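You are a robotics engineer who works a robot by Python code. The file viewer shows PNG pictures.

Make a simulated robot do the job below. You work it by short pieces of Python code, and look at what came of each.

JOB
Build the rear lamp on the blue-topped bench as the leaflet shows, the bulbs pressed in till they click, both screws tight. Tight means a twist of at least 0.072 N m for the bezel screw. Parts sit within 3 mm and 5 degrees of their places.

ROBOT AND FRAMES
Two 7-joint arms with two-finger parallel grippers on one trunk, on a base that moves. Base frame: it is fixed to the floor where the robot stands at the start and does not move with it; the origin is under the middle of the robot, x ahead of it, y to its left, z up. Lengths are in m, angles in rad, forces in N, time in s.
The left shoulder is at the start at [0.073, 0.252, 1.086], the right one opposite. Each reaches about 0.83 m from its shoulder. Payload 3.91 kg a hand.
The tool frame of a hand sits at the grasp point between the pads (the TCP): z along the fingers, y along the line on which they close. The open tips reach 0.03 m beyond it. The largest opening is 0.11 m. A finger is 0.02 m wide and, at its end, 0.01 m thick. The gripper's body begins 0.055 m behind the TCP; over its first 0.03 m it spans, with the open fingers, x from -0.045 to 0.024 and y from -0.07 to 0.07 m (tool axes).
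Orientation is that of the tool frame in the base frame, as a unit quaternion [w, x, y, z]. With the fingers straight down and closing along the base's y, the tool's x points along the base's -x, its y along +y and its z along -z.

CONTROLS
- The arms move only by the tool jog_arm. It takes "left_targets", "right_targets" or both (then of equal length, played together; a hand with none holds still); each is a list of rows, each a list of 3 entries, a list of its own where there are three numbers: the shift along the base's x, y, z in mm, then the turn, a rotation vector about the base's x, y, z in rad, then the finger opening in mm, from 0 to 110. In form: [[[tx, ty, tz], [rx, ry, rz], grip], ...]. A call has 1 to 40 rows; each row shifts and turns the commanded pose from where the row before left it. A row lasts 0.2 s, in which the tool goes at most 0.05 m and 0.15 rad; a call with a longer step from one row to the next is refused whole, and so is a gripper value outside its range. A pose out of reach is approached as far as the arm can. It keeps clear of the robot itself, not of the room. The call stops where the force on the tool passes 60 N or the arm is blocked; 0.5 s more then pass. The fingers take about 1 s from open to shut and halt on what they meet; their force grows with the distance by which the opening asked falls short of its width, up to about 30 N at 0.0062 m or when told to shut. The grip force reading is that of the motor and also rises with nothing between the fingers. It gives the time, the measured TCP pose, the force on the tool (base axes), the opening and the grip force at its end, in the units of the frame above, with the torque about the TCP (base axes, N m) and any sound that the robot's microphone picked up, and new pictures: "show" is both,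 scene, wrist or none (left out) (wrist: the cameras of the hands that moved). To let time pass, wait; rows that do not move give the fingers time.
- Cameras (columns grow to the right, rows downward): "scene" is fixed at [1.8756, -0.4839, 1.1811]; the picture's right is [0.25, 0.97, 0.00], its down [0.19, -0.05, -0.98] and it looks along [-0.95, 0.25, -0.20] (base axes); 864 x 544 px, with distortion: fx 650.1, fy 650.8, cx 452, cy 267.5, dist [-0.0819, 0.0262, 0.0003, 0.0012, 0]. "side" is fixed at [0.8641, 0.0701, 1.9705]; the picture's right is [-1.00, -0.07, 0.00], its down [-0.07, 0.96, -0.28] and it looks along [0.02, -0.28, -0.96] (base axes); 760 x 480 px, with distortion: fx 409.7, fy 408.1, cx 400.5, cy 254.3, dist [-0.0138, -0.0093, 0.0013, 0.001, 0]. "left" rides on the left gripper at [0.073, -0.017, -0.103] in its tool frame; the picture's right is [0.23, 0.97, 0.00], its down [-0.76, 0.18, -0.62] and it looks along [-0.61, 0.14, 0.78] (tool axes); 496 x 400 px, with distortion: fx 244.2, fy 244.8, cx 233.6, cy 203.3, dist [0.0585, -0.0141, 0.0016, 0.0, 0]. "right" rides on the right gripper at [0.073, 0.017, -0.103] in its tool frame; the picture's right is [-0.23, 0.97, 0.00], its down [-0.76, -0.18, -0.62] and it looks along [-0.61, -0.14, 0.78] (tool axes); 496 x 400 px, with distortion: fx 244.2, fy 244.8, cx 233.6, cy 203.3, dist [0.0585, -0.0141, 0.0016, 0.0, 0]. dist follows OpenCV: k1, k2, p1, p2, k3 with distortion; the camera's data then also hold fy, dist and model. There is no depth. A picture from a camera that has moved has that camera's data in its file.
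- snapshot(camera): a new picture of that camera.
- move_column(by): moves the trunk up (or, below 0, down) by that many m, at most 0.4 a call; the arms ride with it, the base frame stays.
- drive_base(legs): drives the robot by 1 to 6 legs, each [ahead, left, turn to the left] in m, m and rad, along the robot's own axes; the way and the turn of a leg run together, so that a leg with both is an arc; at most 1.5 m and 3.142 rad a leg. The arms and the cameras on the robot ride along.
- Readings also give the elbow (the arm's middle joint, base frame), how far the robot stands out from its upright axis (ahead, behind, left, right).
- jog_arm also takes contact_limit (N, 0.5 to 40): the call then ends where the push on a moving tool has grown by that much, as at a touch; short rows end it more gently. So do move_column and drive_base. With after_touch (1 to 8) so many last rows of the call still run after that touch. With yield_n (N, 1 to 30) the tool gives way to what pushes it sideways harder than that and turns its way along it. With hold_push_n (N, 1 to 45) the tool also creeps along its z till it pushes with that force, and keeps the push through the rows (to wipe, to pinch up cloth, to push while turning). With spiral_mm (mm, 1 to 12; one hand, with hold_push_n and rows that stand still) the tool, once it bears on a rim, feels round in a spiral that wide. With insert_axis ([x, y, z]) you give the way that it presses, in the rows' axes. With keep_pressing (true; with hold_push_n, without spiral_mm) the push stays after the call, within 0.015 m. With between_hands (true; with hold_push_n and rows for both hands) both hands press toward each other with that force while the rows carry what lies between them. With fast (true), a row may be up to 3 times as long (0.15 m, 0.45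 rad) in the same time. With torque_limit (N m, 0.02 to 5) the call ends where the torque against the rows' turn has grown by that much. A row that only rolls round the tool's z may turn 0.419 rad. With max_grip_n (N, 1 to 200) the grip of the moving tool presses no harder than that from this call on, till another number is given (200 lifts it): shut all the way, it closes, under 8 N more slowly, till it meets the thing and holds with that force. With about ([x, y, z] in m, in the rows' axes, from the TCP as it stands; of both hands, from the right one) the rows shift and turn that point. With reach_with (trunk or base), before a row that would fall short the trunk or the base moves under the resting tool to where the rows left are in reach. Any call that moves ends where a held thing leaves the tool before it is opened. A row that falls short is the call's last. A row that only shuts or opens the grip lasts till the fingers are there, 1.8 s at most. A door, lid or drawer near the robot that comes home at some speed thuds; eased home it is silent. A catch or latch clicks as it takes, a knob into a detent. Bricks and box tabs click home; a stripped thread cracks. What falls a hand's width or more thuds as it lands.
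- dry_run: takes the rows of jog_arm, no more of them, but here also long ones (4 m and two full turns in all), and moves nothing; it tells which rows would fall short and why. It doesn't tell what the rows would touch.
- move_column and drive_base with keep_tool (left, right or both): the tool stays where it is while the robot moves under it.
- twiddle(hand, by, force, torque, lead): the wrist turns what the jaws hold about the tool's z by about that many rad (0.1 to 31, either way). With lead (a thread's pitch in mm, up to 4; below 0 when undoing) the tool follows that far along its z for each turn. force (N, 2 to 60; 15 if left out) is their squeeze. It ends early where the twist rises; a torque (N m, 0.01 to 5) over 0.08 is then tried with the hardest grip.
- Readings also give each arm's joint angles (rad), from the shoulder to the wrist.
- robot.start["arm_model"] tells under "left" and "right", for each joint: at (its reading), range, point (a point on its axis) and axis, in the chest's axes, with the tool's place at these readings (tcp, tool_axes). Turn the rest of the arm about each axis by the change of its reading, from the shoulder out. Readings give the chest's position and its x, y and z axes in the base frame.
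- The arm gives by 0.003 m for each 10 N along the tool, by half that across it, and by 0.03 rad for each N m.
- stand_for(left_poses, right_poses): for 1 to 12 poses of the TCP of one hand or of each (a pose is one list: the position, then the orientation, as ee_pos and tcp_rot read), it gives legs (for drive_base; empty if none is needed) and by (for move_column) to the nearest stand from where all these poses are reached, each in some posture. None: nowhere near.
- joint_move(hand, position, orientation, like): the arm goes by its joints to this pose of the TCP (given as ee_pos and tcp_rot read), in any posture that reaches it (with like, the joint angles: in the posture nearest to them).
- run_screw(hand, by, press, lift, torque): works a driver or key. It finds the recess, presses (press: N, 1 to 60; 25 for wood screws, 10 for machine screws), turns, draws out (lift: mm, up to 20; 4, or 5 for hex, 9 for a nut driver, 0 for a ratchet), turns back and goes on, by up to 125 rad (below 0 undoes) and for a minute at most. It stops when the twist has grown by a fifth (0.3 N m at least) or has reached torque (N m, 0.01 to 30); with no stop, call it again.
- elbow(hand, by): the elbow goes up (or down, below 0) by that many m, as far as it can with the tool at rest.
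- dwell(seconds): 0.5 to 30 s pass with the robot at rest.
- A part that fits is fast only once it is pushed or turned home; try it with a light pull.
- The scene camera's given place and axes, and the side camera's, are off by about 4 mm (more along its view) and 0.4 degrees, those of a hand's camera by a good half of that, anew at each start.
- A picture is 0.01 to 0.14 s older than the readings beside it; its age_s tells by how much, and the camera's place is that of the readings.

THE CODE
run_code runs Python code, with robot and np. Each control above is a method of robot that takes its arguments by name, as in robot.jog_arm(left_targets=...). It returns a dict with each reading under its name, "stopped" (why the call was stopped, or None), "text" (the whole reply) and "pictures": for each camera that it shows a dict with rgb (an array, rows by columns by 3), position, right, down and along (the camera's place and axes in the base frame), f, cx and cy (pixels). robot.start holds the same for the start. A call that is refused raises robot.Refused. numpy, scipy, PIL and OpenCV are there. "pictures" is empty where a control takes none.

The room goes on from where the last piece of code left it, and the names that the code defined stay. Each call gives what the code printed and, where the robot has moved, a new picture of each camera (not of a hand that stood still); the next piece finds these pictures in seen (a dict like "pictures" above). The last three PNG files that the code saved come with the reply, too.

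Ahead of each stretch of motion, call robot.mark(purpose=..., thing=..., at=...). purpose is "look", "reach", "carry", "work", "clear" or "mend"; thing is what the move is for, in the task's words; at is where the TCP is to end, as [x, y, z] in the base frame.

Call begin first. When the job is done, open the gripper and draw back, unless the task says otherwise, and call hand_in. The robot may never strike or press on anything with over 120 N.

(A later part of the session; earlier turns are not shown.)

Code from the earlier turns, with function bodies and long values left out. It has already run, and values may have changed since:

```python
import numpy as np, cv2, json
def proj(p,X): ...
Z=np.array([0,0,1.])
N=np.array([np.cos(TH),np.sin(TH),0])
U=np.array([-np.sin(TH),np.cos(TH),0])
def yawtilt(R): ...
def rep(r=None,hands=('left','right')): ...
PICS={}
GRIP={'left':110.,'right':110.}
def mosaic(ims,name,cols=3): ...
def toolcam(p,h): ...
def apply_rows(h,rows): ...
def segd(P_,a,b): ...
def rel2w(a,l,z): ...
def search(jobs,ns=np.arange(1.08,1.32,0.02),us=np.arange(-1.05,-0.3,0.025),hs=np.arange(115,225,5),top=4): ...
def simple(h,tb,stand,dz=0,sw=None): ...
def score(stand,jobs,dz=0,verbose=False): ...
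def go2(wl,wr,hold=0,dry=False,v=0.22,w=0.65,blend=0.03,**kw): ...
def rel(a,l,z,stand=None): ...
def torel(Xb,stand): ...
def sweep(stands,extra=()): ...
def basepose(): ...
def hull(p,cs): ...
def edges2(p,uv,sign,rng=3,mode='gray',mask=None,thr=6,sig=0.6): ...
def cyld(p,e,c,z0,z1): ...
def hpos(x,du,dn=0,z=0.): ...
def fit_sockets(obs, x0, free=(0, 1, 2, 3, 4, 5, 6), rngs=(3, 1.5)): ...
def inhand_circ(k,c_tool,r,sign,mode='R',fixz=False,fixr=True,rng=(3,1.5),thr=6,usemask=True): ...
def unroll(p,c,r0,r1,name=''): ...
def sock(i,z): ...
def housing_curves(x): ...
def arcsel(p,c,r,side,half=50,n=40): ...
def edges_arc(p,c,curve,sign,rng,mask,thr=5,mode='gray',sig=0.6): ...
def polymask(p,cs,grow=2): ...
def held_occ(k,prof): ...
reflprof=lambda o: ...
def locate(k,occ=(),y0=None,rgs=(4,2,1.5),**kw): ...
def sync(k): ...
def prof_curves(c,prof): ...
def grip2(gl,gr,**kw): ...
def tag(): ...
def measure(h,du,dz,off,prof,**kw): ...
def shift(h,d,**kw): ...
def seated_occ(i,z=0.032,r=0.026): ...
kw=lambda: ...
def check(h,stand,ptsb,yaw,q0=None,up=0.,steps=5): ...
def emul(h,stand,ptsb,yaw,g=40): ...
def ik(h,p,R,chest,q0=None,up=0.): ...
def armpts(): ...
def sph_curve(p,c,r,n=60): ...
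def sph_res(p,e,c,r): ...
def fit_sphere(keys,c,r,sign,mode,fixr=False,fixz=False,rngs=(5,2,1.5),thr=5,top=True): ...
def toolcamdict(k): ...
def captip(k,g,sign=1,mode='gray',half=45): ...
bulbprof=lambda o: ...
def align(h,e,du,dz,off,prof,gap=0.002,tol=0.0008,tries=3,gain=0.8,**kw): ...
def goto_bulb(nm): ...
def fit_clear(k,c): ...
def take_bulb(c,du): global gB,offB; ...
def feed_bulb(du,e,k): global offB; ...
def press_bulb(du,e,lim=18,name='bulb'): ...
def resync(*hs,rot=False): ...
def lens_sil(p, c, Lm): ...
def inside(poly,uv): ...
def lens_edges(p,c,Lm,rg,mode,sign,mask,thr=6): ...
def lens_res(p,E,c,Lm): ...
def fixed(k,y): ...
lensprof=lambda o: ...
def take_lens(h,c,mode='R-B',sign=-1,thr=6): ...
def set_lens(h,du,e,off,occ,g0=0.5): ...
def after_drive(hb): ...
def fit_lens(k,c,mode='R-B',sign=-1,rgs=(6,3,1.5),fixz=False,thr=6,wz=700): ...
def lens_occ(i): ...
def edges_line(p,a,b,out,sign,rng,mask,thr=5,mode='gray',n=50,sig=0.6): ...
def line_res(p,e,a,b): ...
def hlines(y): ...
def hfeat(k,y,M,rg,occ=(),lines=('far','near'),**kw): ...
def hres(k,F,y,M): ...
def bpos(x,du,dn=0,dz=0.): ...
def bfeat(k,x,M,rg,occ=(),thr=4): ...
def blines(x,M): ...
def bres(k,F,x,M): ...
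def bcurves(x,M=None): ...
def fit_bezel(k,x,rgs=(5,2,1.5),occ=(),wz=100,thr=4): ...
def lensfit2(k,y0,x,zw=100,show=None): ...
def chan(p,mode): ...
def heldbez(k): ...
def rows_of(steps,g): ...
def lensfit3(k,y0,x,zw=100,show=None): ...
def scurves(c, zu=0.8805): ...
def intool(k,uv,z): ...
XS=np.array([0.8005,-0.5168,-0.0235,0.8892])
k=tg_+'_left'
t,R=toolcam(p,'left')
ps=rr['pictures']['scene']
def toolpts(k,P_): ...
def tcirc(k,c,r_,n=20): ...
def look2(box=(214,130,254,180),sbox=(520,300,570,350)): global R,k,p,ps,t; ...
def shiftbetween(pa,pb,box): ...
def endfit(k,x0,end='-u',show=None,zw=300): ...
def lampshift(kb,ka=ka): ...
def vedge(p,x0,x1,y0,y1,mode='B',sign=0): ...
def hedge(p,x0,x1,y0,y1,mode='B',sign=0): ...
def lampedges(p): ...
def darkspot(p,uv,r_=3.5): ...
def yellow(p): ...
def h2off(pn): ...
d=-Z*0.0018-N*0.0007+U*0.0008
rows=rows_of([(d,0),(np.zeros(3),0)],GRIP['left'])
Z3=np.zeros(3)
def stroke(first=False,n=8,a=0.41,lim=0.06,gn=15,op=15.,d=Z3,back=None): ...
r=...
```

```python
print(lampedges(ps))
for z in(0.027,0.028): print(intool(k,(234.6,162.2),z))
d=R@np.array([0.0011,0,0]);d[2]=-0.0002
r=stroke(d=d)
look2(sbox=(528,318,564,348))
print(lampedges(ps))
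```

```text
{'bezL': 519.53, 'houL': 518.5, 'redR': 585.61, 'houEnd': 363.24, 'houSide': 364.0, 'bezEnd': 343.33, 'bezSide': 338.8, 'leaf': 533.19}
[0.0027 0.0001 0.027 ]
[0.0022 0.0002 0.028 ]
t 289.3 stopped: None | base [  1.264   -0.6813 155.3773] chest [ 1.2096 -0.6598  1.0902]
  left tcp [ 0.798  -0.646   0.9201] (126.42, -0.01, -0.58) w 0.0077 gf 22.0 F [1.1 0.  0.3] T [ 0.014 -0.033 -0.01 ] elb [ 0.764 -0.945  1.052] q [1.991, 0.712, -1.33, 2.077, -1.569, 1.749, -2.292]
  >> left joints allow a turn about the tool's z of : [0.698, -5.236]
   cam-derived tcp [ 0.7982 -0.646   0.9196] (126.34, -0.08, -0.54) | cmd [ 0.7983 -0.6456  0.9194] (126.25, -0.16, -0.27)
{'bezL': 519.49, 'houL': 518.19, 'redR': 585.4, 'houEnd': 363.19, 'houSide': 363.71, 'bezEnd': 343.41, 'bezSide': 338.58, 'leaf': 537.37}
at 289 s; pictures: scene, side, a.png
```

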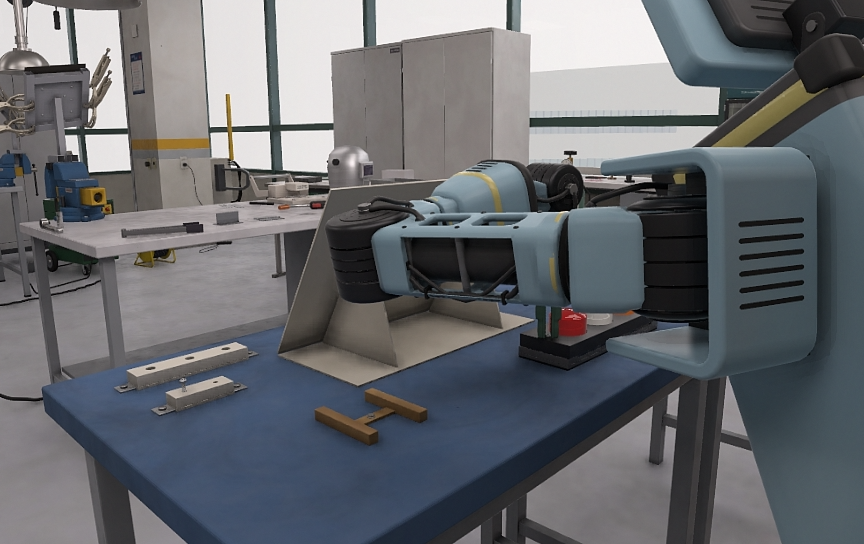

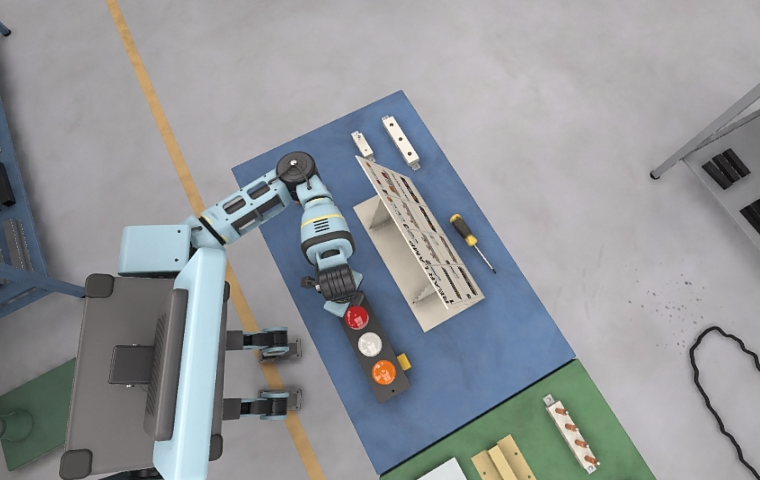

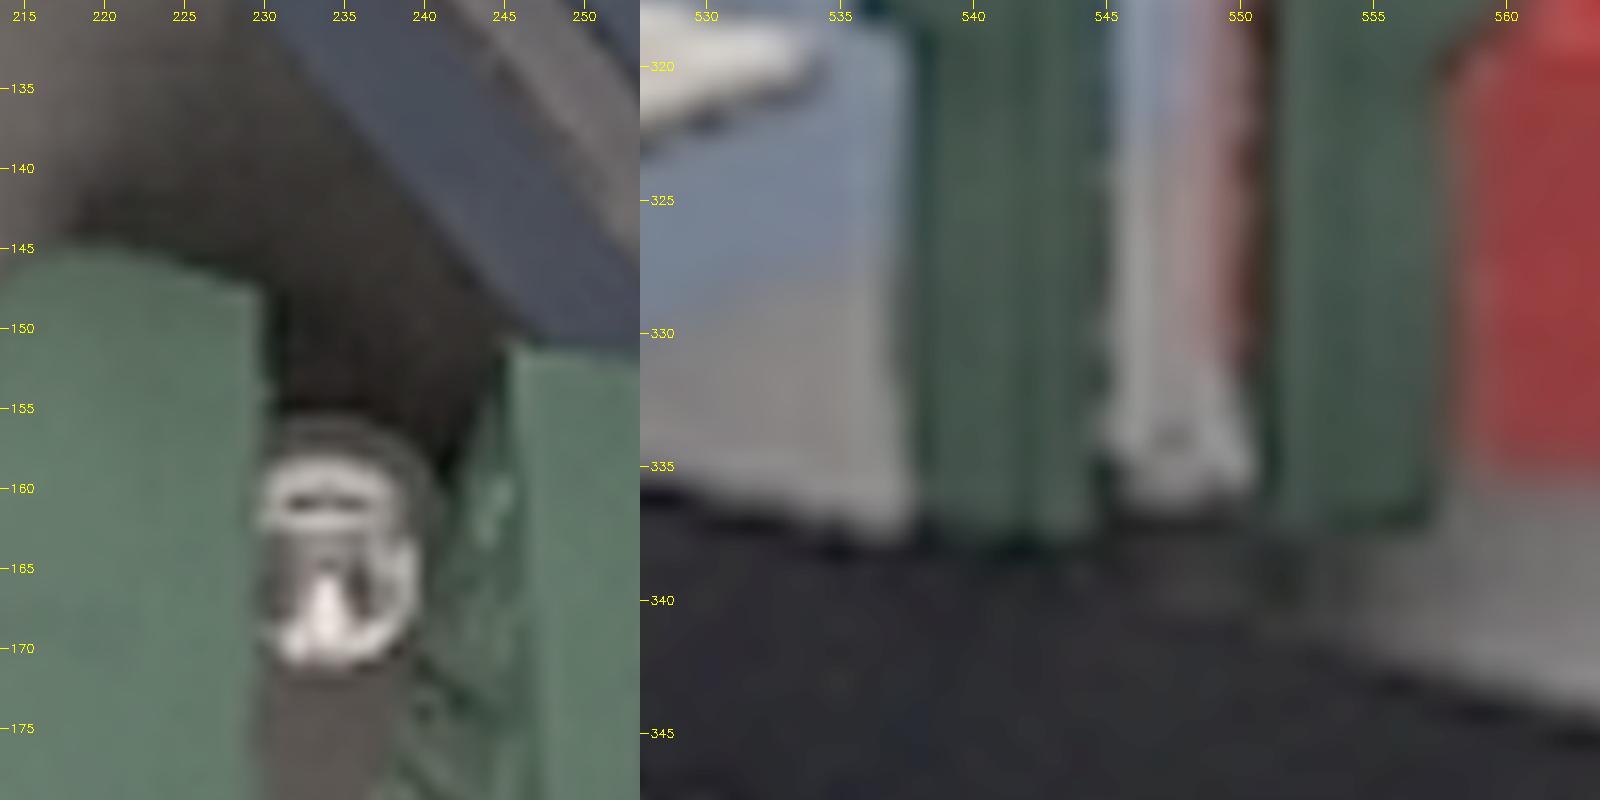

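```python
d=R@np.array([0.0004,0,0]);d[2]=0
rows=[[[0,0,0],[0,0,0],15.]]+rows_of([(d/8,0.41)]*8+[(Z3,0)],15)
r=robot.jog_arm(left_targets=rows,max_grip_n=200);apply_rows('left',rows);rep(r,('left',))
look2(sbox=(528,318,564,348));xe=endfit(k,XS,zw=10)
import shutil;shutil.copy('a.png','b.png')
r=robot.twiddle(hand='left',by=6.3,force=15,torque=0.12,lead=0);rep(r,('left',))
print([l for l in r['text'].split('\n') if not l.startswith(('left_','right_','chest','robot','stands','trunk'))])
resync('left',rot=True);GRIP['left']=round(r['left_gripper_width']*1000,1)
look2(sbox=(528,318,564,348))
print(lampedges(ps))
```

```text
t 291.8 stopped: None | base [  1.264   -0.6813 155.3773] chest [ 1.2086 -0.6609  1.0887]
  left tcp [ 0.7999 -0.6455  0.9199] (-45.37, 0.02, -0.23) w 0.0146 gf 0.0 F [ 0.7 -0.4 -0.1] T [-0.019 -0.011  0.04 ] elb [ 0.761 -0.946  1.052] q [2.0, 0.707, -1.33, 2.082, -1.569, 1.761, 1.0]
  >> left joints allow a turn about the tool's z of : [4.014, -1.92]
   cam-derived tcp [ 0.7987 -0.646   0.9204] (-45.44, 0.02, -0.2) | cmd [ 0.7985 -0.646   0.9194] (-45.82, -0.16, -0.27)
s102_left bezel [ 0.8003 -0.5159 -0.0141  0.8894] [('+n', 23), ('-n', 35), ('-u', 37)] 0.054 | hole [ 0.7985 -0.6439  0.8894] in tool mm [ 1.65  1.46 30.92] px [236.4 161. ] hole-tcp bench mm [ -0.18   2.12 -30.93]
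t 308.7 stopped: None | base [  1.264   -0.6813 155.3773] chest [ 1.2086 -0.661   1.0888]
  left tcp [ 0.7984 -0.6449  0.9198] (133.26, 0.07, 0.35) w 0.0143 gf 0.1 F [-0.6  0.2  0.6] T [ 0.031 -0.008  0.01 ] elb [ 0.767 -0.934  1.017] q [1.847, 0.661, -1.15, 2.077, -1.644, 1.895, -2.173]
  >> left_mean force : [-0.2, 0.13, 0.02]
  >> right_mean force : [0.12, -0.06, -0.03]
  >> fingers rolled : 6.301
  >> strokes : 3
['time: 308.7', 'fingers rolled: 6.301', 'strokes: 3']
   cam-derived tcp [ 0.798  -0.6447  0.9185] (133.25, -0.06, 0.3) | cmd [ 0.798  -0.6447  0.9185] (133.25, -0.06, 0.3)
{'bezL': 519.48, 'houL': 517.96, 'redR': 585.28, 'houEnd': 363.36, 'houSide': 363.82, 'bezEnd': 343.43, 'bezSide': 338.51, 'leaf': 529.26}
at 309 s; pictures: scene, left, side, b.png, a.png
```

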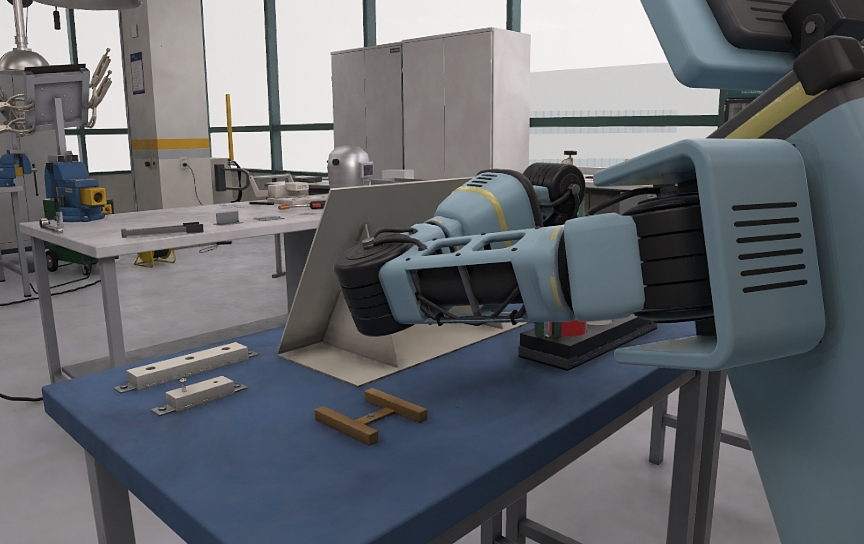

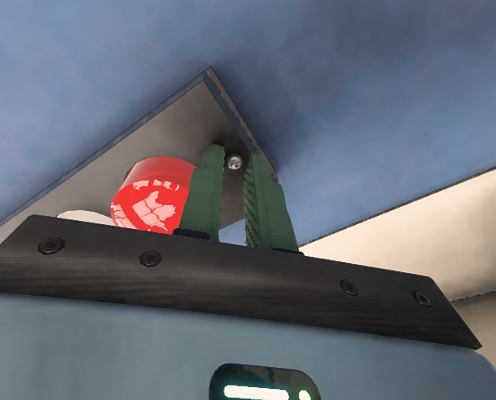

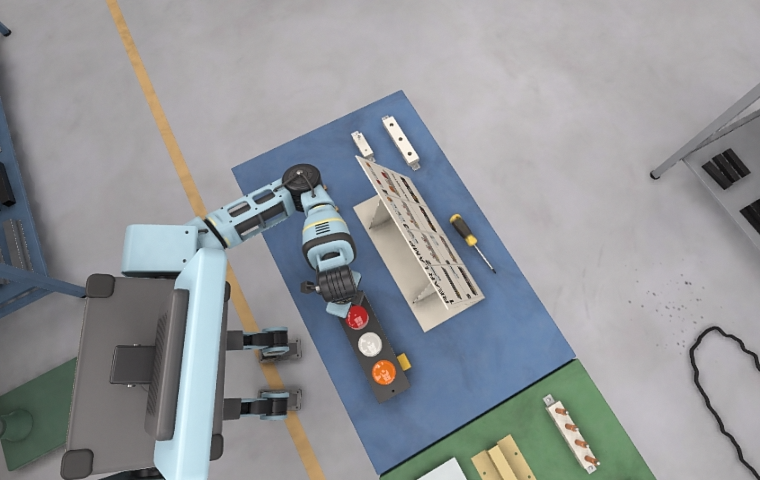

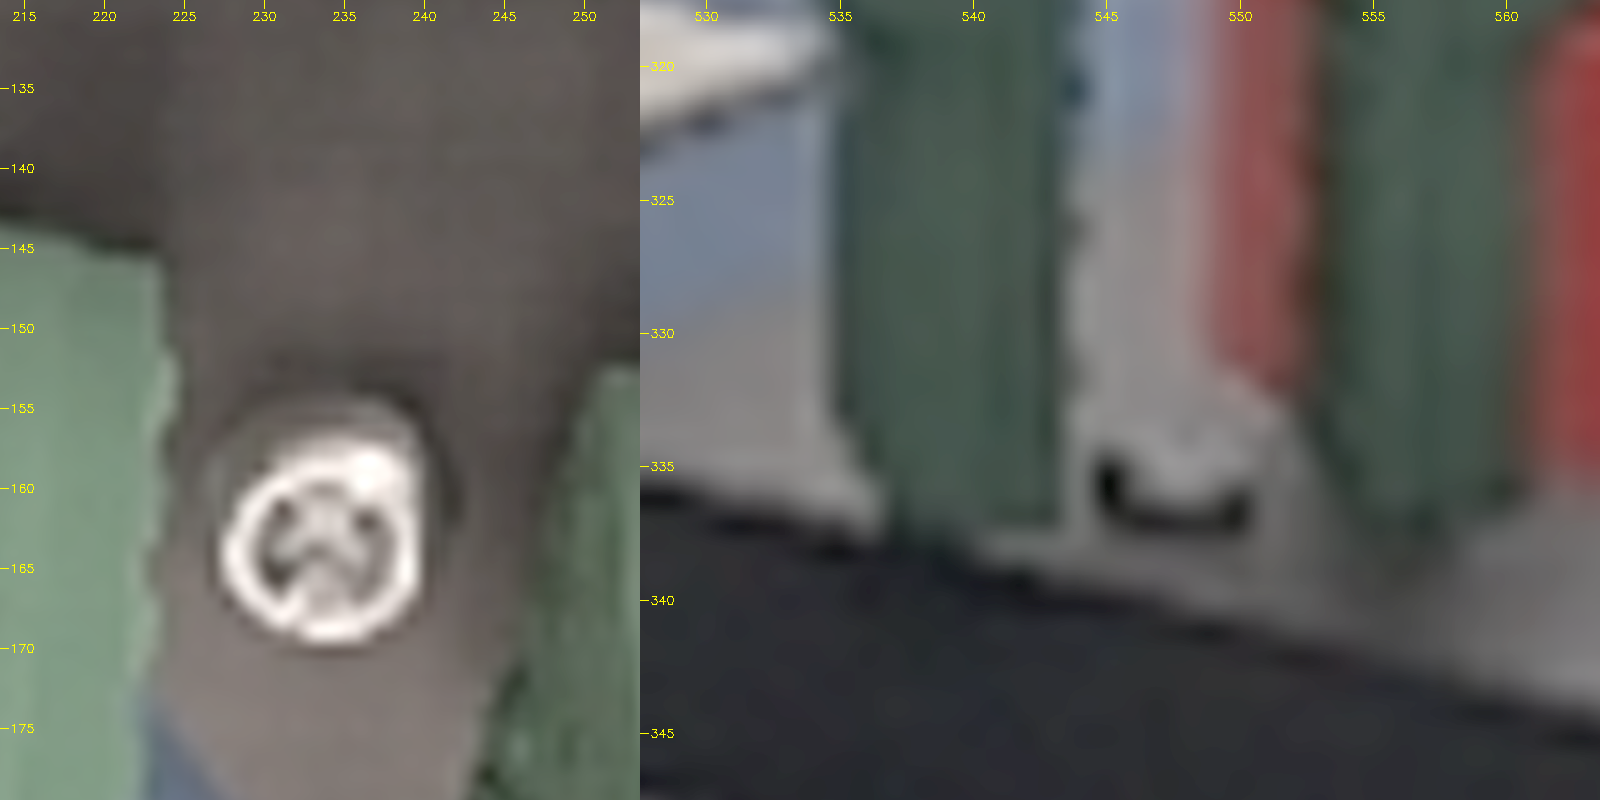

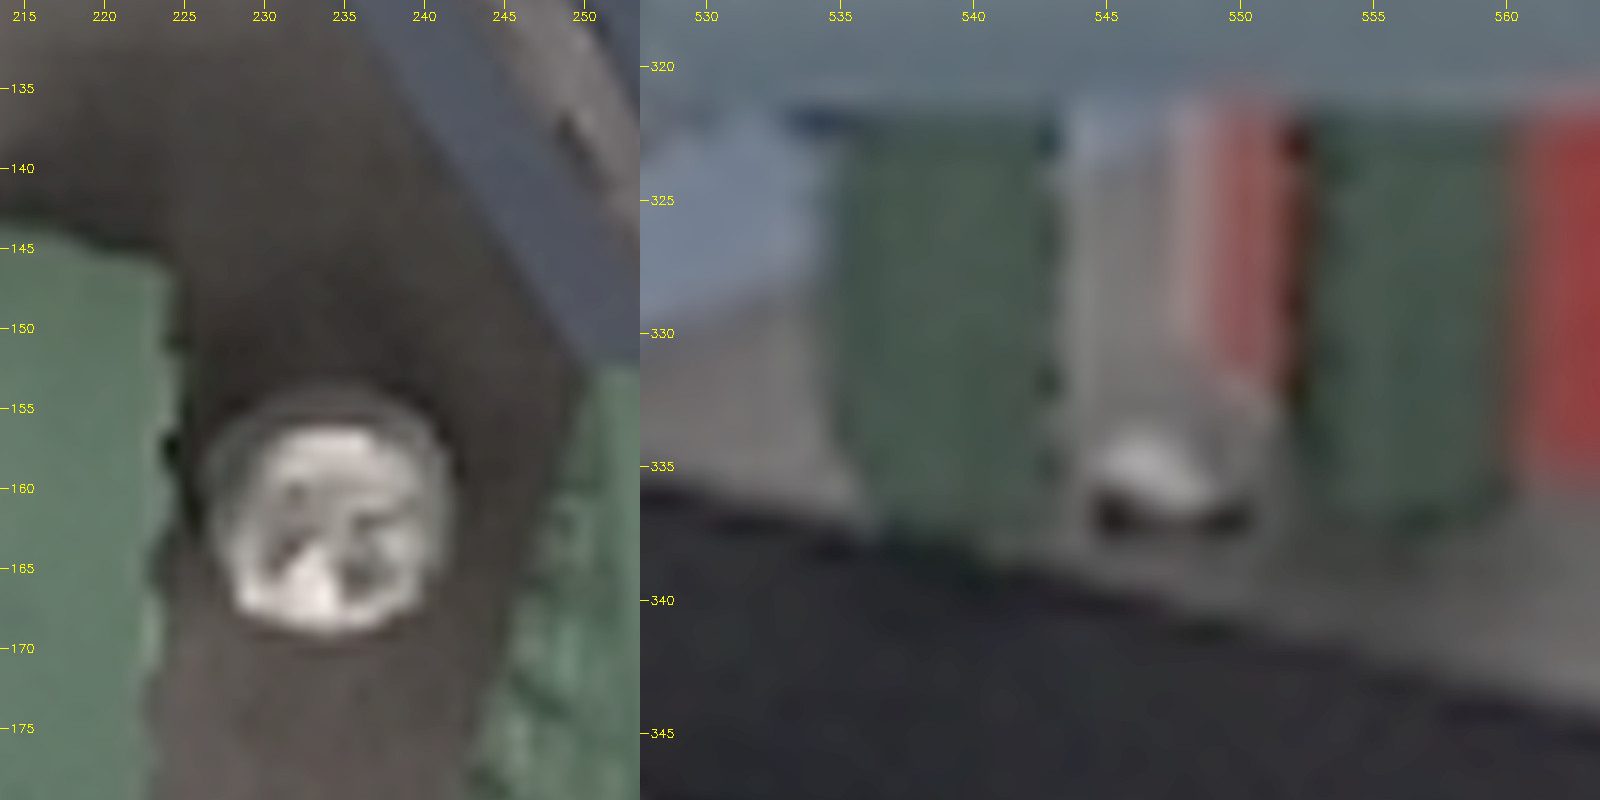

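```python
try: xe=endfit(k,xe,zw=10)
except Exception as e: print(e)
rows=[[[0,0,0],[0,0,0],0.]]+rows_of([(Z3,-0.05)]*8,0)
r=robot.jog_arm(left_targets=rows,torque_limit=0.12,max_grip_n=200);apply_rows('left',rows);rep(r,('left',))
if r['stopped']: resync('left',rot=True)
look2(sbox=(528,318,564,348))
```

```text
s103_left bezel [ 0.8023 -0.517  -0.0153  0.8879] [('+n', 68), ('-n', 8), ('-u', 21)] 0.039 | hole [ 0.8003 -0.645   0.8879] in tool mm [ 1.71 -1.63 30.64] px [231.5 160.1] hole-tcp bench mm [  2.27  -0.26 -30.64]
t 311.5 stopped: None | base [  1.2639  -0.6812 155.3773] chest [ 1.2092 -0.6597  1.0853]
  left tcp [ 0.7973 -0.6446  0.9204] (110.54, 0.36, 0.36) w 0.0075 gf 29.6 F [ 0.1 -0.6 -0.4] T [0.019 0.011 0.01 ] elb [ 0.763 -0.944  1.055] q [2.016, 0.709, -1.34, 2.084, -1.566, 1.751, -2.56]
  >> left joints allow a turn about the tool's z of : [0.349, -5.585]
   cam-derived tcp [ 0.7972 -0.6448  0.9201] (110.48, 0.31, 0.18) | cmd [ 0.798  -0.6447  0.9185] (110.34, -0.06, 0.3)
at 311 s; pictures: scene, left, side, a.png
```

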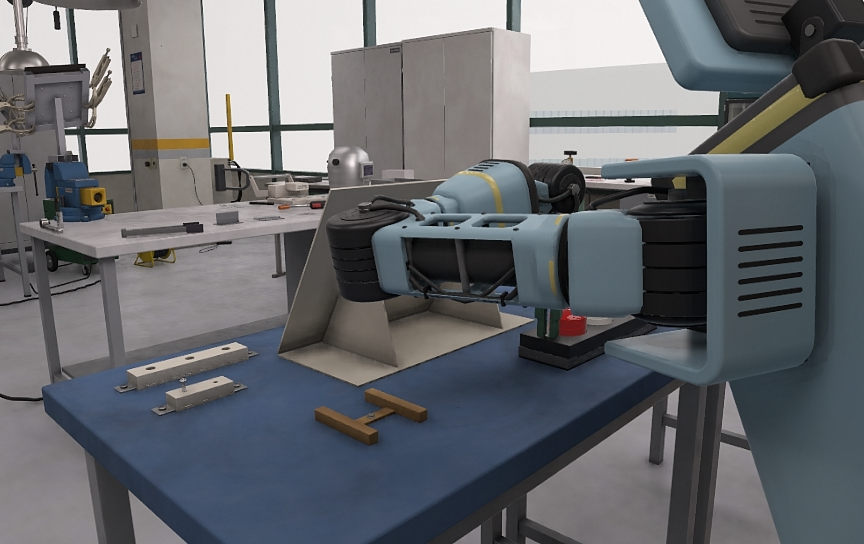

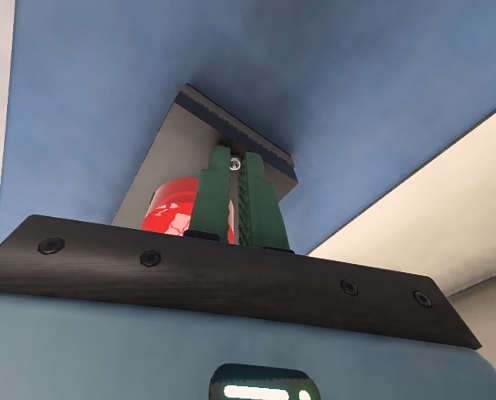

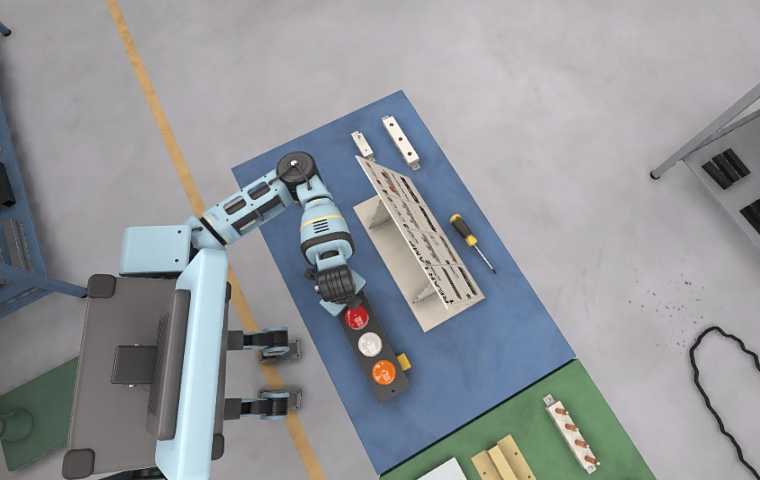

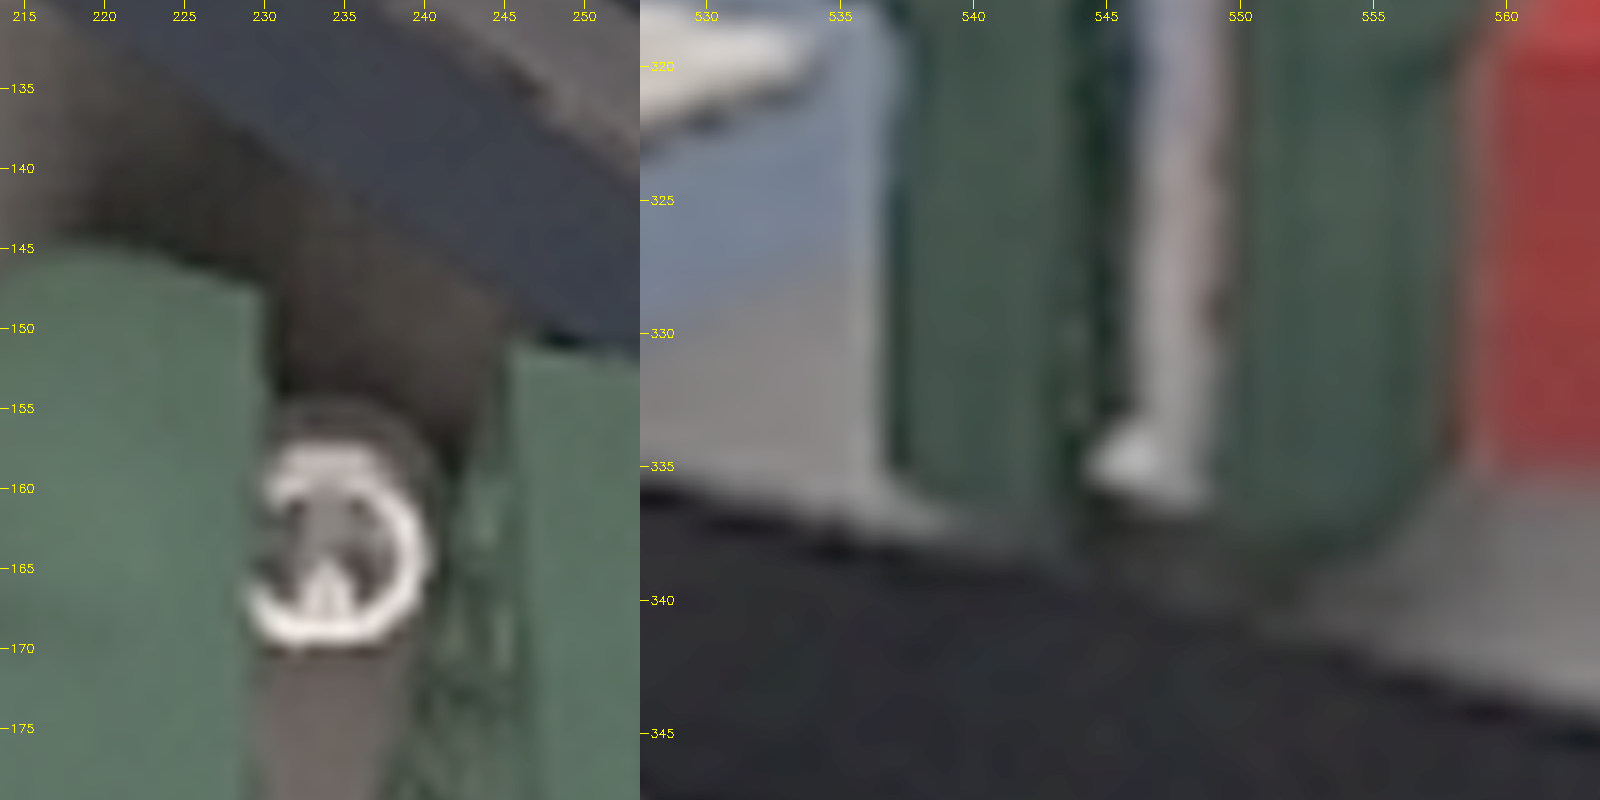

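```python
r=robot.twiddle(hand='left',by=6.3,force=22,torque=0.12,lead=0);rep(r,('left',))
print([l for l in r['text'].split('\n') if not l.startswith(('left_','right_','chest','robot','stands','trunk'))])
resync('left',rot=True);GRIP['left']=round(r['left_gripper_width']*1000,1)
look2(sbox=(528,318,564,348))
print(lampedges(ps))
try: xe=endfit(k,xe,zw=10)
except Exception as e: print(e)
```

```text
t 336.7 stopped: None | base [  1.264   -0.6813 155.3773] chest [ 1.208  -0.6599  1.0854]
  left tcp [ 0.798  -0.6461  0.9194] (110.32, 0.0, 0.36) w 0.0146 gf 0.0 F [ 0.5 -0.7  1. ] T [0. 0. 0.] elb [ 0.767 -0.934  1.01 ] q [1.836, 0.656, -1.121, 2.08, -1.646, 1.918, -2.571]
  >> left_mean force : [0.02, 0.27, 0.02]
  >> right_mean force : [0.09, 0.11, 0.07]
  >> fingers rolled : 6.283
  >> strokes : 3
['time: 336.7', 'fingers rolled: 6.283', 'strokes: 3']
   cam-derived tcp [ 0.7981 -0.6458  0.9206] (110.27, -0.02, 0.24) | cmd [ 0.7981 -0.6458  0.9206] (110.27, -0.02, 0.24)
{'bezL': 519.11, 'houL': 517.65, 'redR': 584.85, 'houEnd': 363.39, 'houSide': 363.67, 'bezEnd': 343.53, 'bezSide': 338.2, 'leaf': 529.07}
s105_left bezel [ 0.8023 -0.5181 -0.0174  0.8908] [('+n', 46), ('-n', 8), ('-u', 48)] 0.049 | hole [ 0.8    -0.6461  0.8908] in tool mm [ 0.88 -1.88 29.88] px [230.8 161.8] hole-tcp bench mm [  1.95  -0.23 -29.89]
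at 337 s; pictures: scene, left, side, a.png
```

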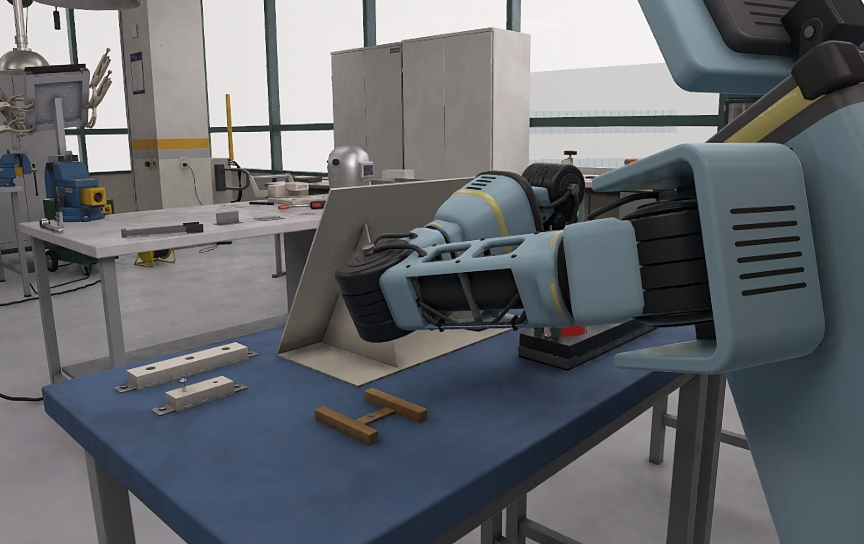

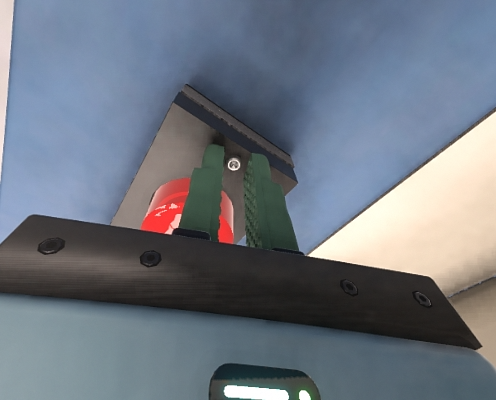

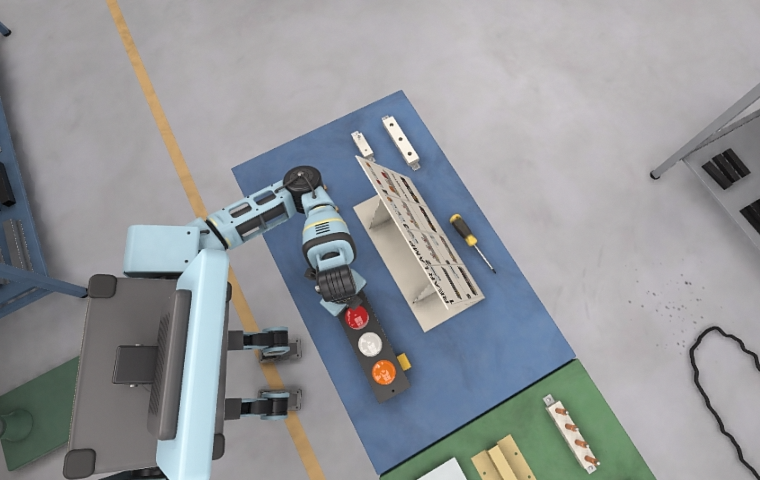

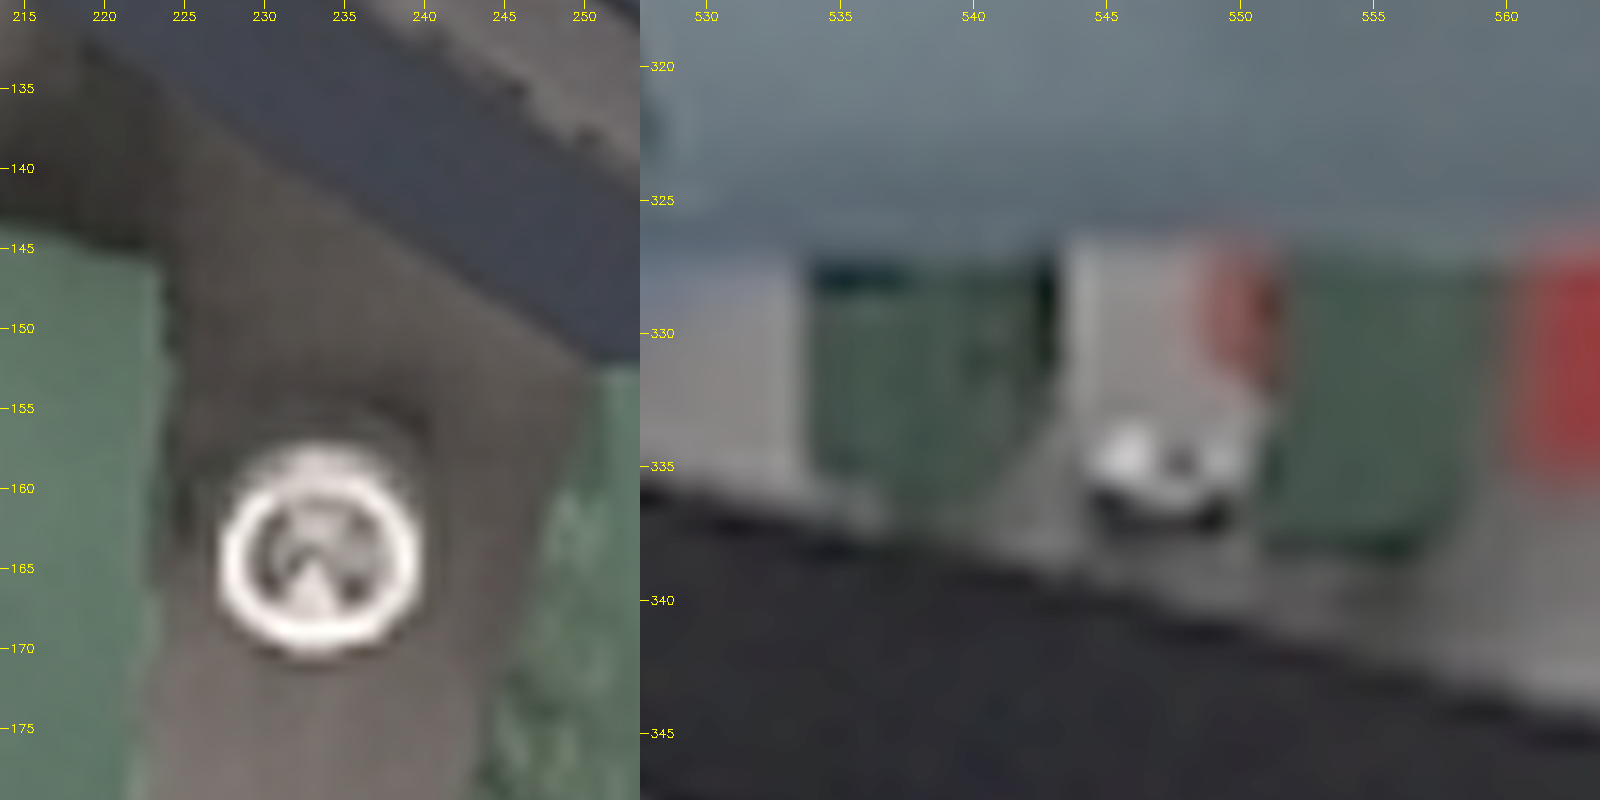

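```python
def headtop(k,uv,z,s=40,half=0.0065):
    p=PICS[k];t,R=toolcam(p,'left');c=t+R@intool(k,uv,z);n=int(2*half*1000*s)
    g=np.linspace(-half,half,n);A,Bq=np.meshgrid(g,g)
    P_=c+A.reshape(-1,1)*R[:,1]-Bq.reshape(-1,1)*R[:,0]
    q=proj(p,P_).astype(np.float32);im=cv2.remap(p['rgb'],q[:,0].reshape(n,n),q[:,1].reshape(n,n),cv2.INTER_CUBIC)
    cv2.putText(im,'%s %.0f'%(k[:4],yawtilt(R)[0]%360),(5,20),0,0.7,(255,255,0),2);return im
L=[('s93_left',(234,167.3),0.024),('s95_left',(234,168),0.0235),('s96_left',(234.2,168),0.024),('s97_left',(233,168),0.024),('s99_left',(233.3,166.6),0.025),('s100_left',(234.6,163.5),0.026),('s101_left',(233.8,165.3),0.026),('s102_left',(233.6,163.8),0.027),('s103_left',(234,163.2),0.027),('s104_left',(234,164),0.027),('s105_left',(233.4,164.4),0.027)]
mosaic([headtop(*a,s=26) for a in L],'a.png',4)
```

```text
at 337 s; pictures: a.png
```

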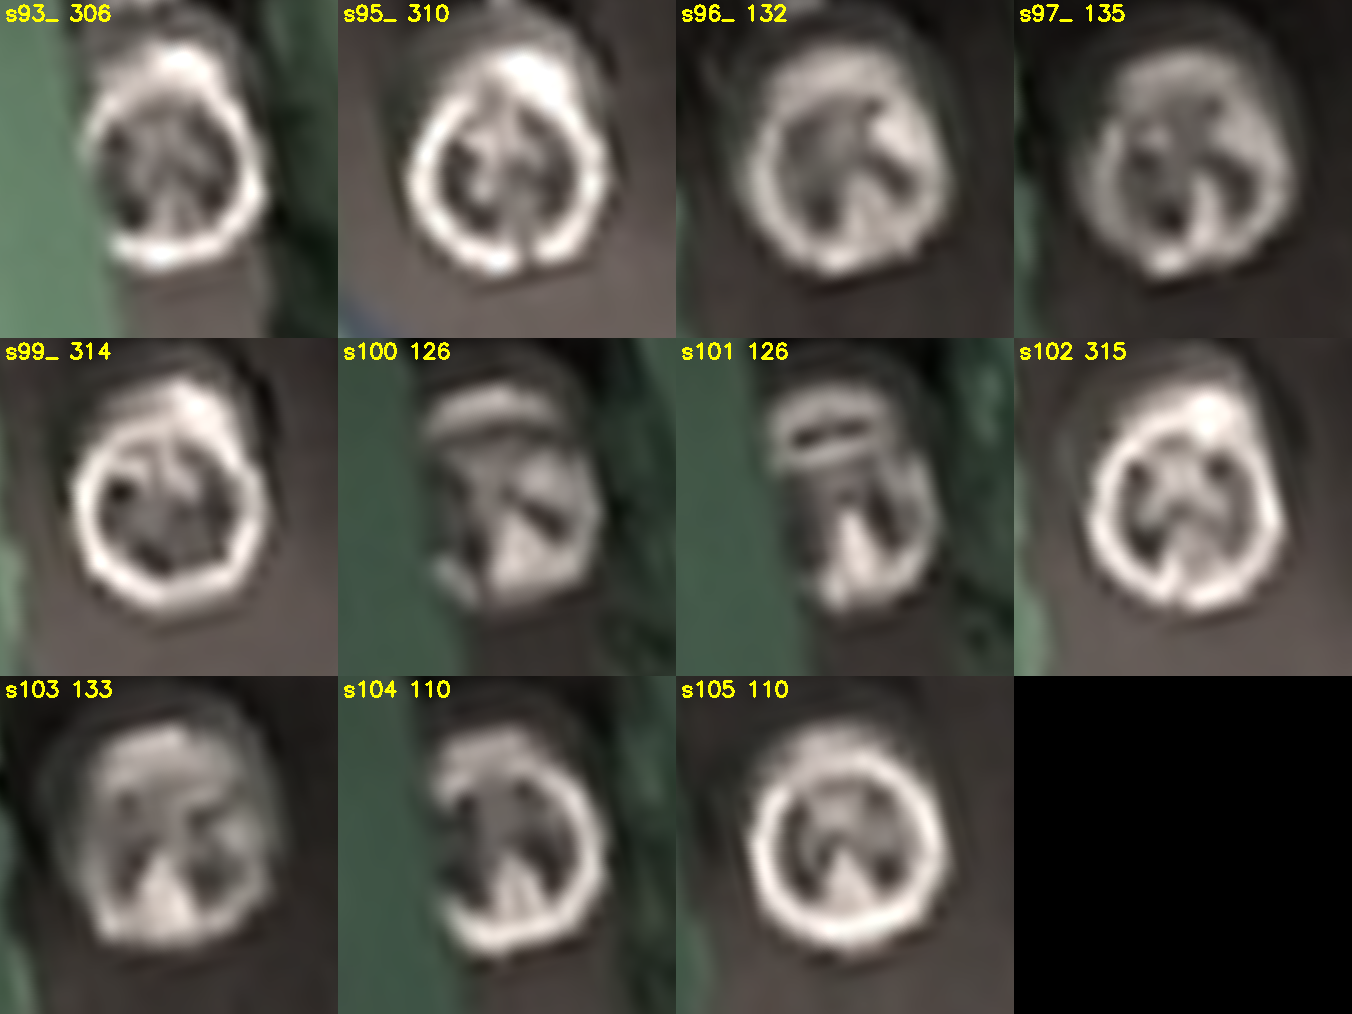

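```python
rows=rows_of([(Z3,0.3)]*2+[(Z3,0)],GRIP['left'])+[[[0,0,0],[0,0,0],0.]]
r=robot.jog_arm(left_targets=rows,max_grip_n=200);apply_rows('left',rows);rep(r,('left',))
rows=rows_of([(Z3,-0.04)]*5,0)
r=robot.jog_arm(left_targets=rows,torque_limit=0.03);apply_rows('left',rows);rep(r,('left',))
if r['stopped']: resync('left',rot=True)
```

```text
t 338.2 stopped: None | base [  1.264   -0.6813 155.3773] chest [ 1.2095 -0.661   1.088 ]
  left tcp [ 0.7976 -0.6459  0.9194] (144.63, -0.01, 0.23) w 0.0074 gf 30.1 F [0.  0.8 0.3] T [0.036 0.001 0.07 ] elb [ 0.762 -0.945  1.056] q [2.019, 0.709, -1.351, 2.075, -1.562, 1.747, -1.969]
  >> left_mean force : [-0.14, 0.35, -0.26]
  >> right_mean force : [-0.12, -0.42, -0.01]
  >> left joints allow a turn about the tool's z of : [0.873, -4.887]
t 340.1 stopped: None | base [  1.264   -0.6813 155.3773] chest [ 1.2088 -0.6591  1.0856]
  left tcp [ 0.7976 -0.6456  0.9199] (133.25, -0.16, 0.33) w 0.0074 gf 30.0 F [ 0.9  1.1 -1. ] T [0.005 0.008 0.01 ] elb [ 0.762 -0.946  1.061] q [2.046, 0.709, -1.368, 2.077, -1.548, 1.738, -2.166]
  >> left joints allow a turn about the tool's z of : [0.698, -5.061]
at 340 s; pictures: scene, left, side
```

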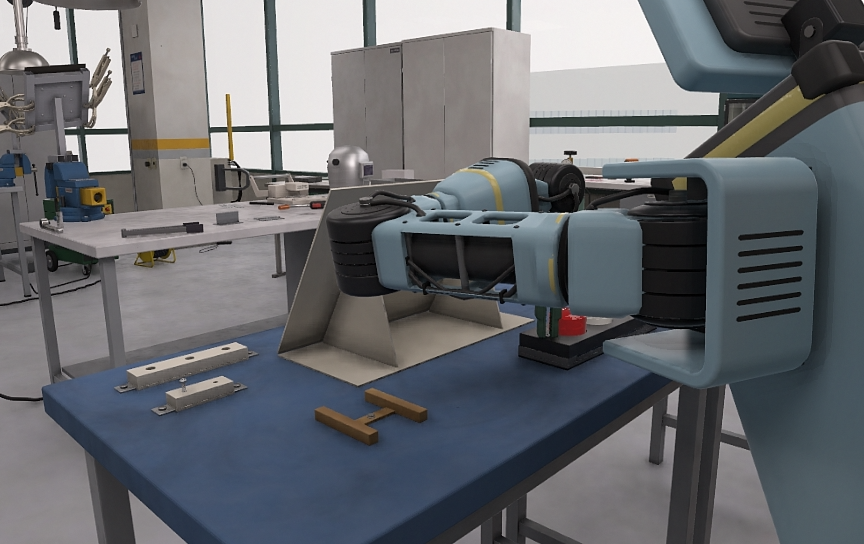

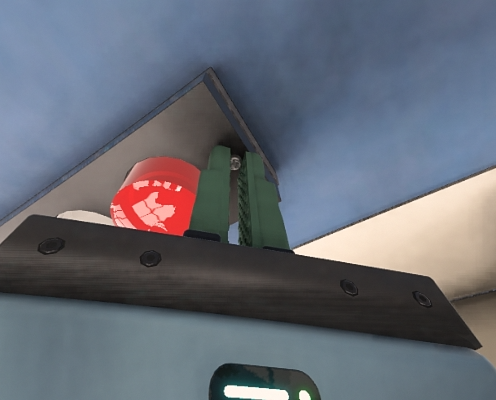

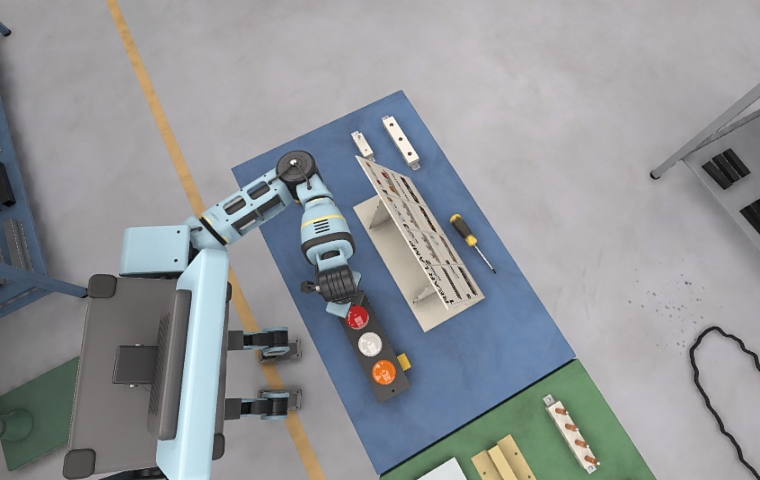

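```python
look2(sbox=(528,318,564,348))
xe2=endfit(k,xe,zw=10);xe1=endfit('s103_left',xe,zw=10)
def bezview(k,x,s=30,half=0.012,du=-0.128):
    p=PICS[k];c=bpos(x,du);n=int(2*half*1000*s);g=np.linspace(-half,half,n);A,Bq=np.meshgrid(g,g)
    ex=bpos(x,du,1)-c;ey=bpos(x,du+1,0)-c
    P_=c+A.reshape(-1,1)*ex-Bq.reshape(-1,1)*ey
    q=proj(p,P_).astype(np.float32);im=cv2.remap(p['rgb'],q[:,0].reshape(n,n),q[:,1].reshape(n,n),cv2.INTER_CUBIC)
    im=(255*(im/255.)**0.7).astype(np.uint8)
    for r_ in(4.5,): cv2.circle(im,(n//2,n//2),int(r_*s),(0,255,0),1)
    cv2.putText(im,k,(5,20),0,0.7,(255,255,0),2);return im
ims=[bezview(kk,endfit(kk,xe,zw=10),s=19) for kk in('s96_left','s97_left','s103_left','s105_left',k,'s102_left')]
mosaic(ims,'b.png',3)
```

```text
cam-derived tcp [ 0.7973 -0.6454  0.9191] (133.22, -0.19, 0.4) | cmd [ 0.7981 -0.6458  0.9206] (133.19, -0.02, 0.24)
s106_left bezel [ 0.8041 -0.5217 -0.0181  0.9083] [('+n', 58), ('-u', 17)] 0.039 | hole [ 0.8018 -0.6497  0.9083] in tool mm [ 6.12 -0.4  10.82] px [235.3 171.4] hole-tcp bench mm [  4.45  -4.27 -10.8 ]
s103_left bezel [ 0.8023 -0.517  -0.0154  0.8879] [('+n', 68), ('-n', 8), ('-u', 21)] 0.037 | hole [ 0.8003 -0.645   0.8879] in tool mm [ 1.71 -1.63 30.63] px [231.5 160.1] hole-tcp bench mm [  2.26  -0.26 -30.64]
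s96_left bezel [ 0.8013 -0.5177 -0.0191  0.889 ] [('+n', 68), ('-n', 9), ('-u', 20)] 0.04 | hole [ 0.7989 -0.6457  0.889 ] in tool mm [ 0.36 -1.14 31.22] px [231.8 161.7] hole-tcp bench mm [  1.3    0.55 -31.21]
s97_left bezel [ 0.8019 -0.5168 -0.0179  0.8887] [('+n', 70), ('-n', 9), ('-u', 20)] 0.018 | hole [ 0.7996 -0.6448  0.8887] in tool mm [ 0.08 -1.68 29.76] px [230.8 163.1] hole-tcp bench mm [  1.39   1.18 -29.75]
s103_left bezel [ 0.8023 -0.517  -0.0154  0.8879] [('+n', 68), ('-n', 8), ('-u', 21)] 0.037 | hole [ 0.8003 -0.645   0.8879] in tool mm [ 1.71 -1.63 30.63] px [231.5 160.1] hole-tcp bench mm [  2.26  -0.26 -30.64]
s105_left bezel [ 0.8023 -0.5181 -0.0175  0.8907] [('+n', 46), ('-n', 8), ('-u', 48)] 0.053 | hole [ 0.8    -0.6461  0.8907] in tool mm [ 0.87 -1.88 29.91] px [230.8 161.8] hole-tcp bench mm [  1.95  -0.22 -29.92]
s106_left bezel [ 0.8041 -0.5217 -0.0181  0.9083] [('+n', 58), ('-u', 17)] 0.039 | hole [ 0.8018 -0.6497  0.9083] in tool mm [ 6.12 -0.4  10.82] px [235.3 171.4] hole-tcp bench mm [  4.45  -4.27 -10.8 ]
s102_left bezel [ 0.8002 -0.5159 -0.0131  0.8896] [('+n', 16), ('-n', 35), ('-u', 36)] 0.044 | hole [ 0.7985 -0.6439  0.8896] in tool mm [ 1.68  1.51 30.78] px [236.5 161.1] hole-tcp bench mm [ -0.17   2.18 -30.79]
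at 340 s; pictures: a.png, b.png
```

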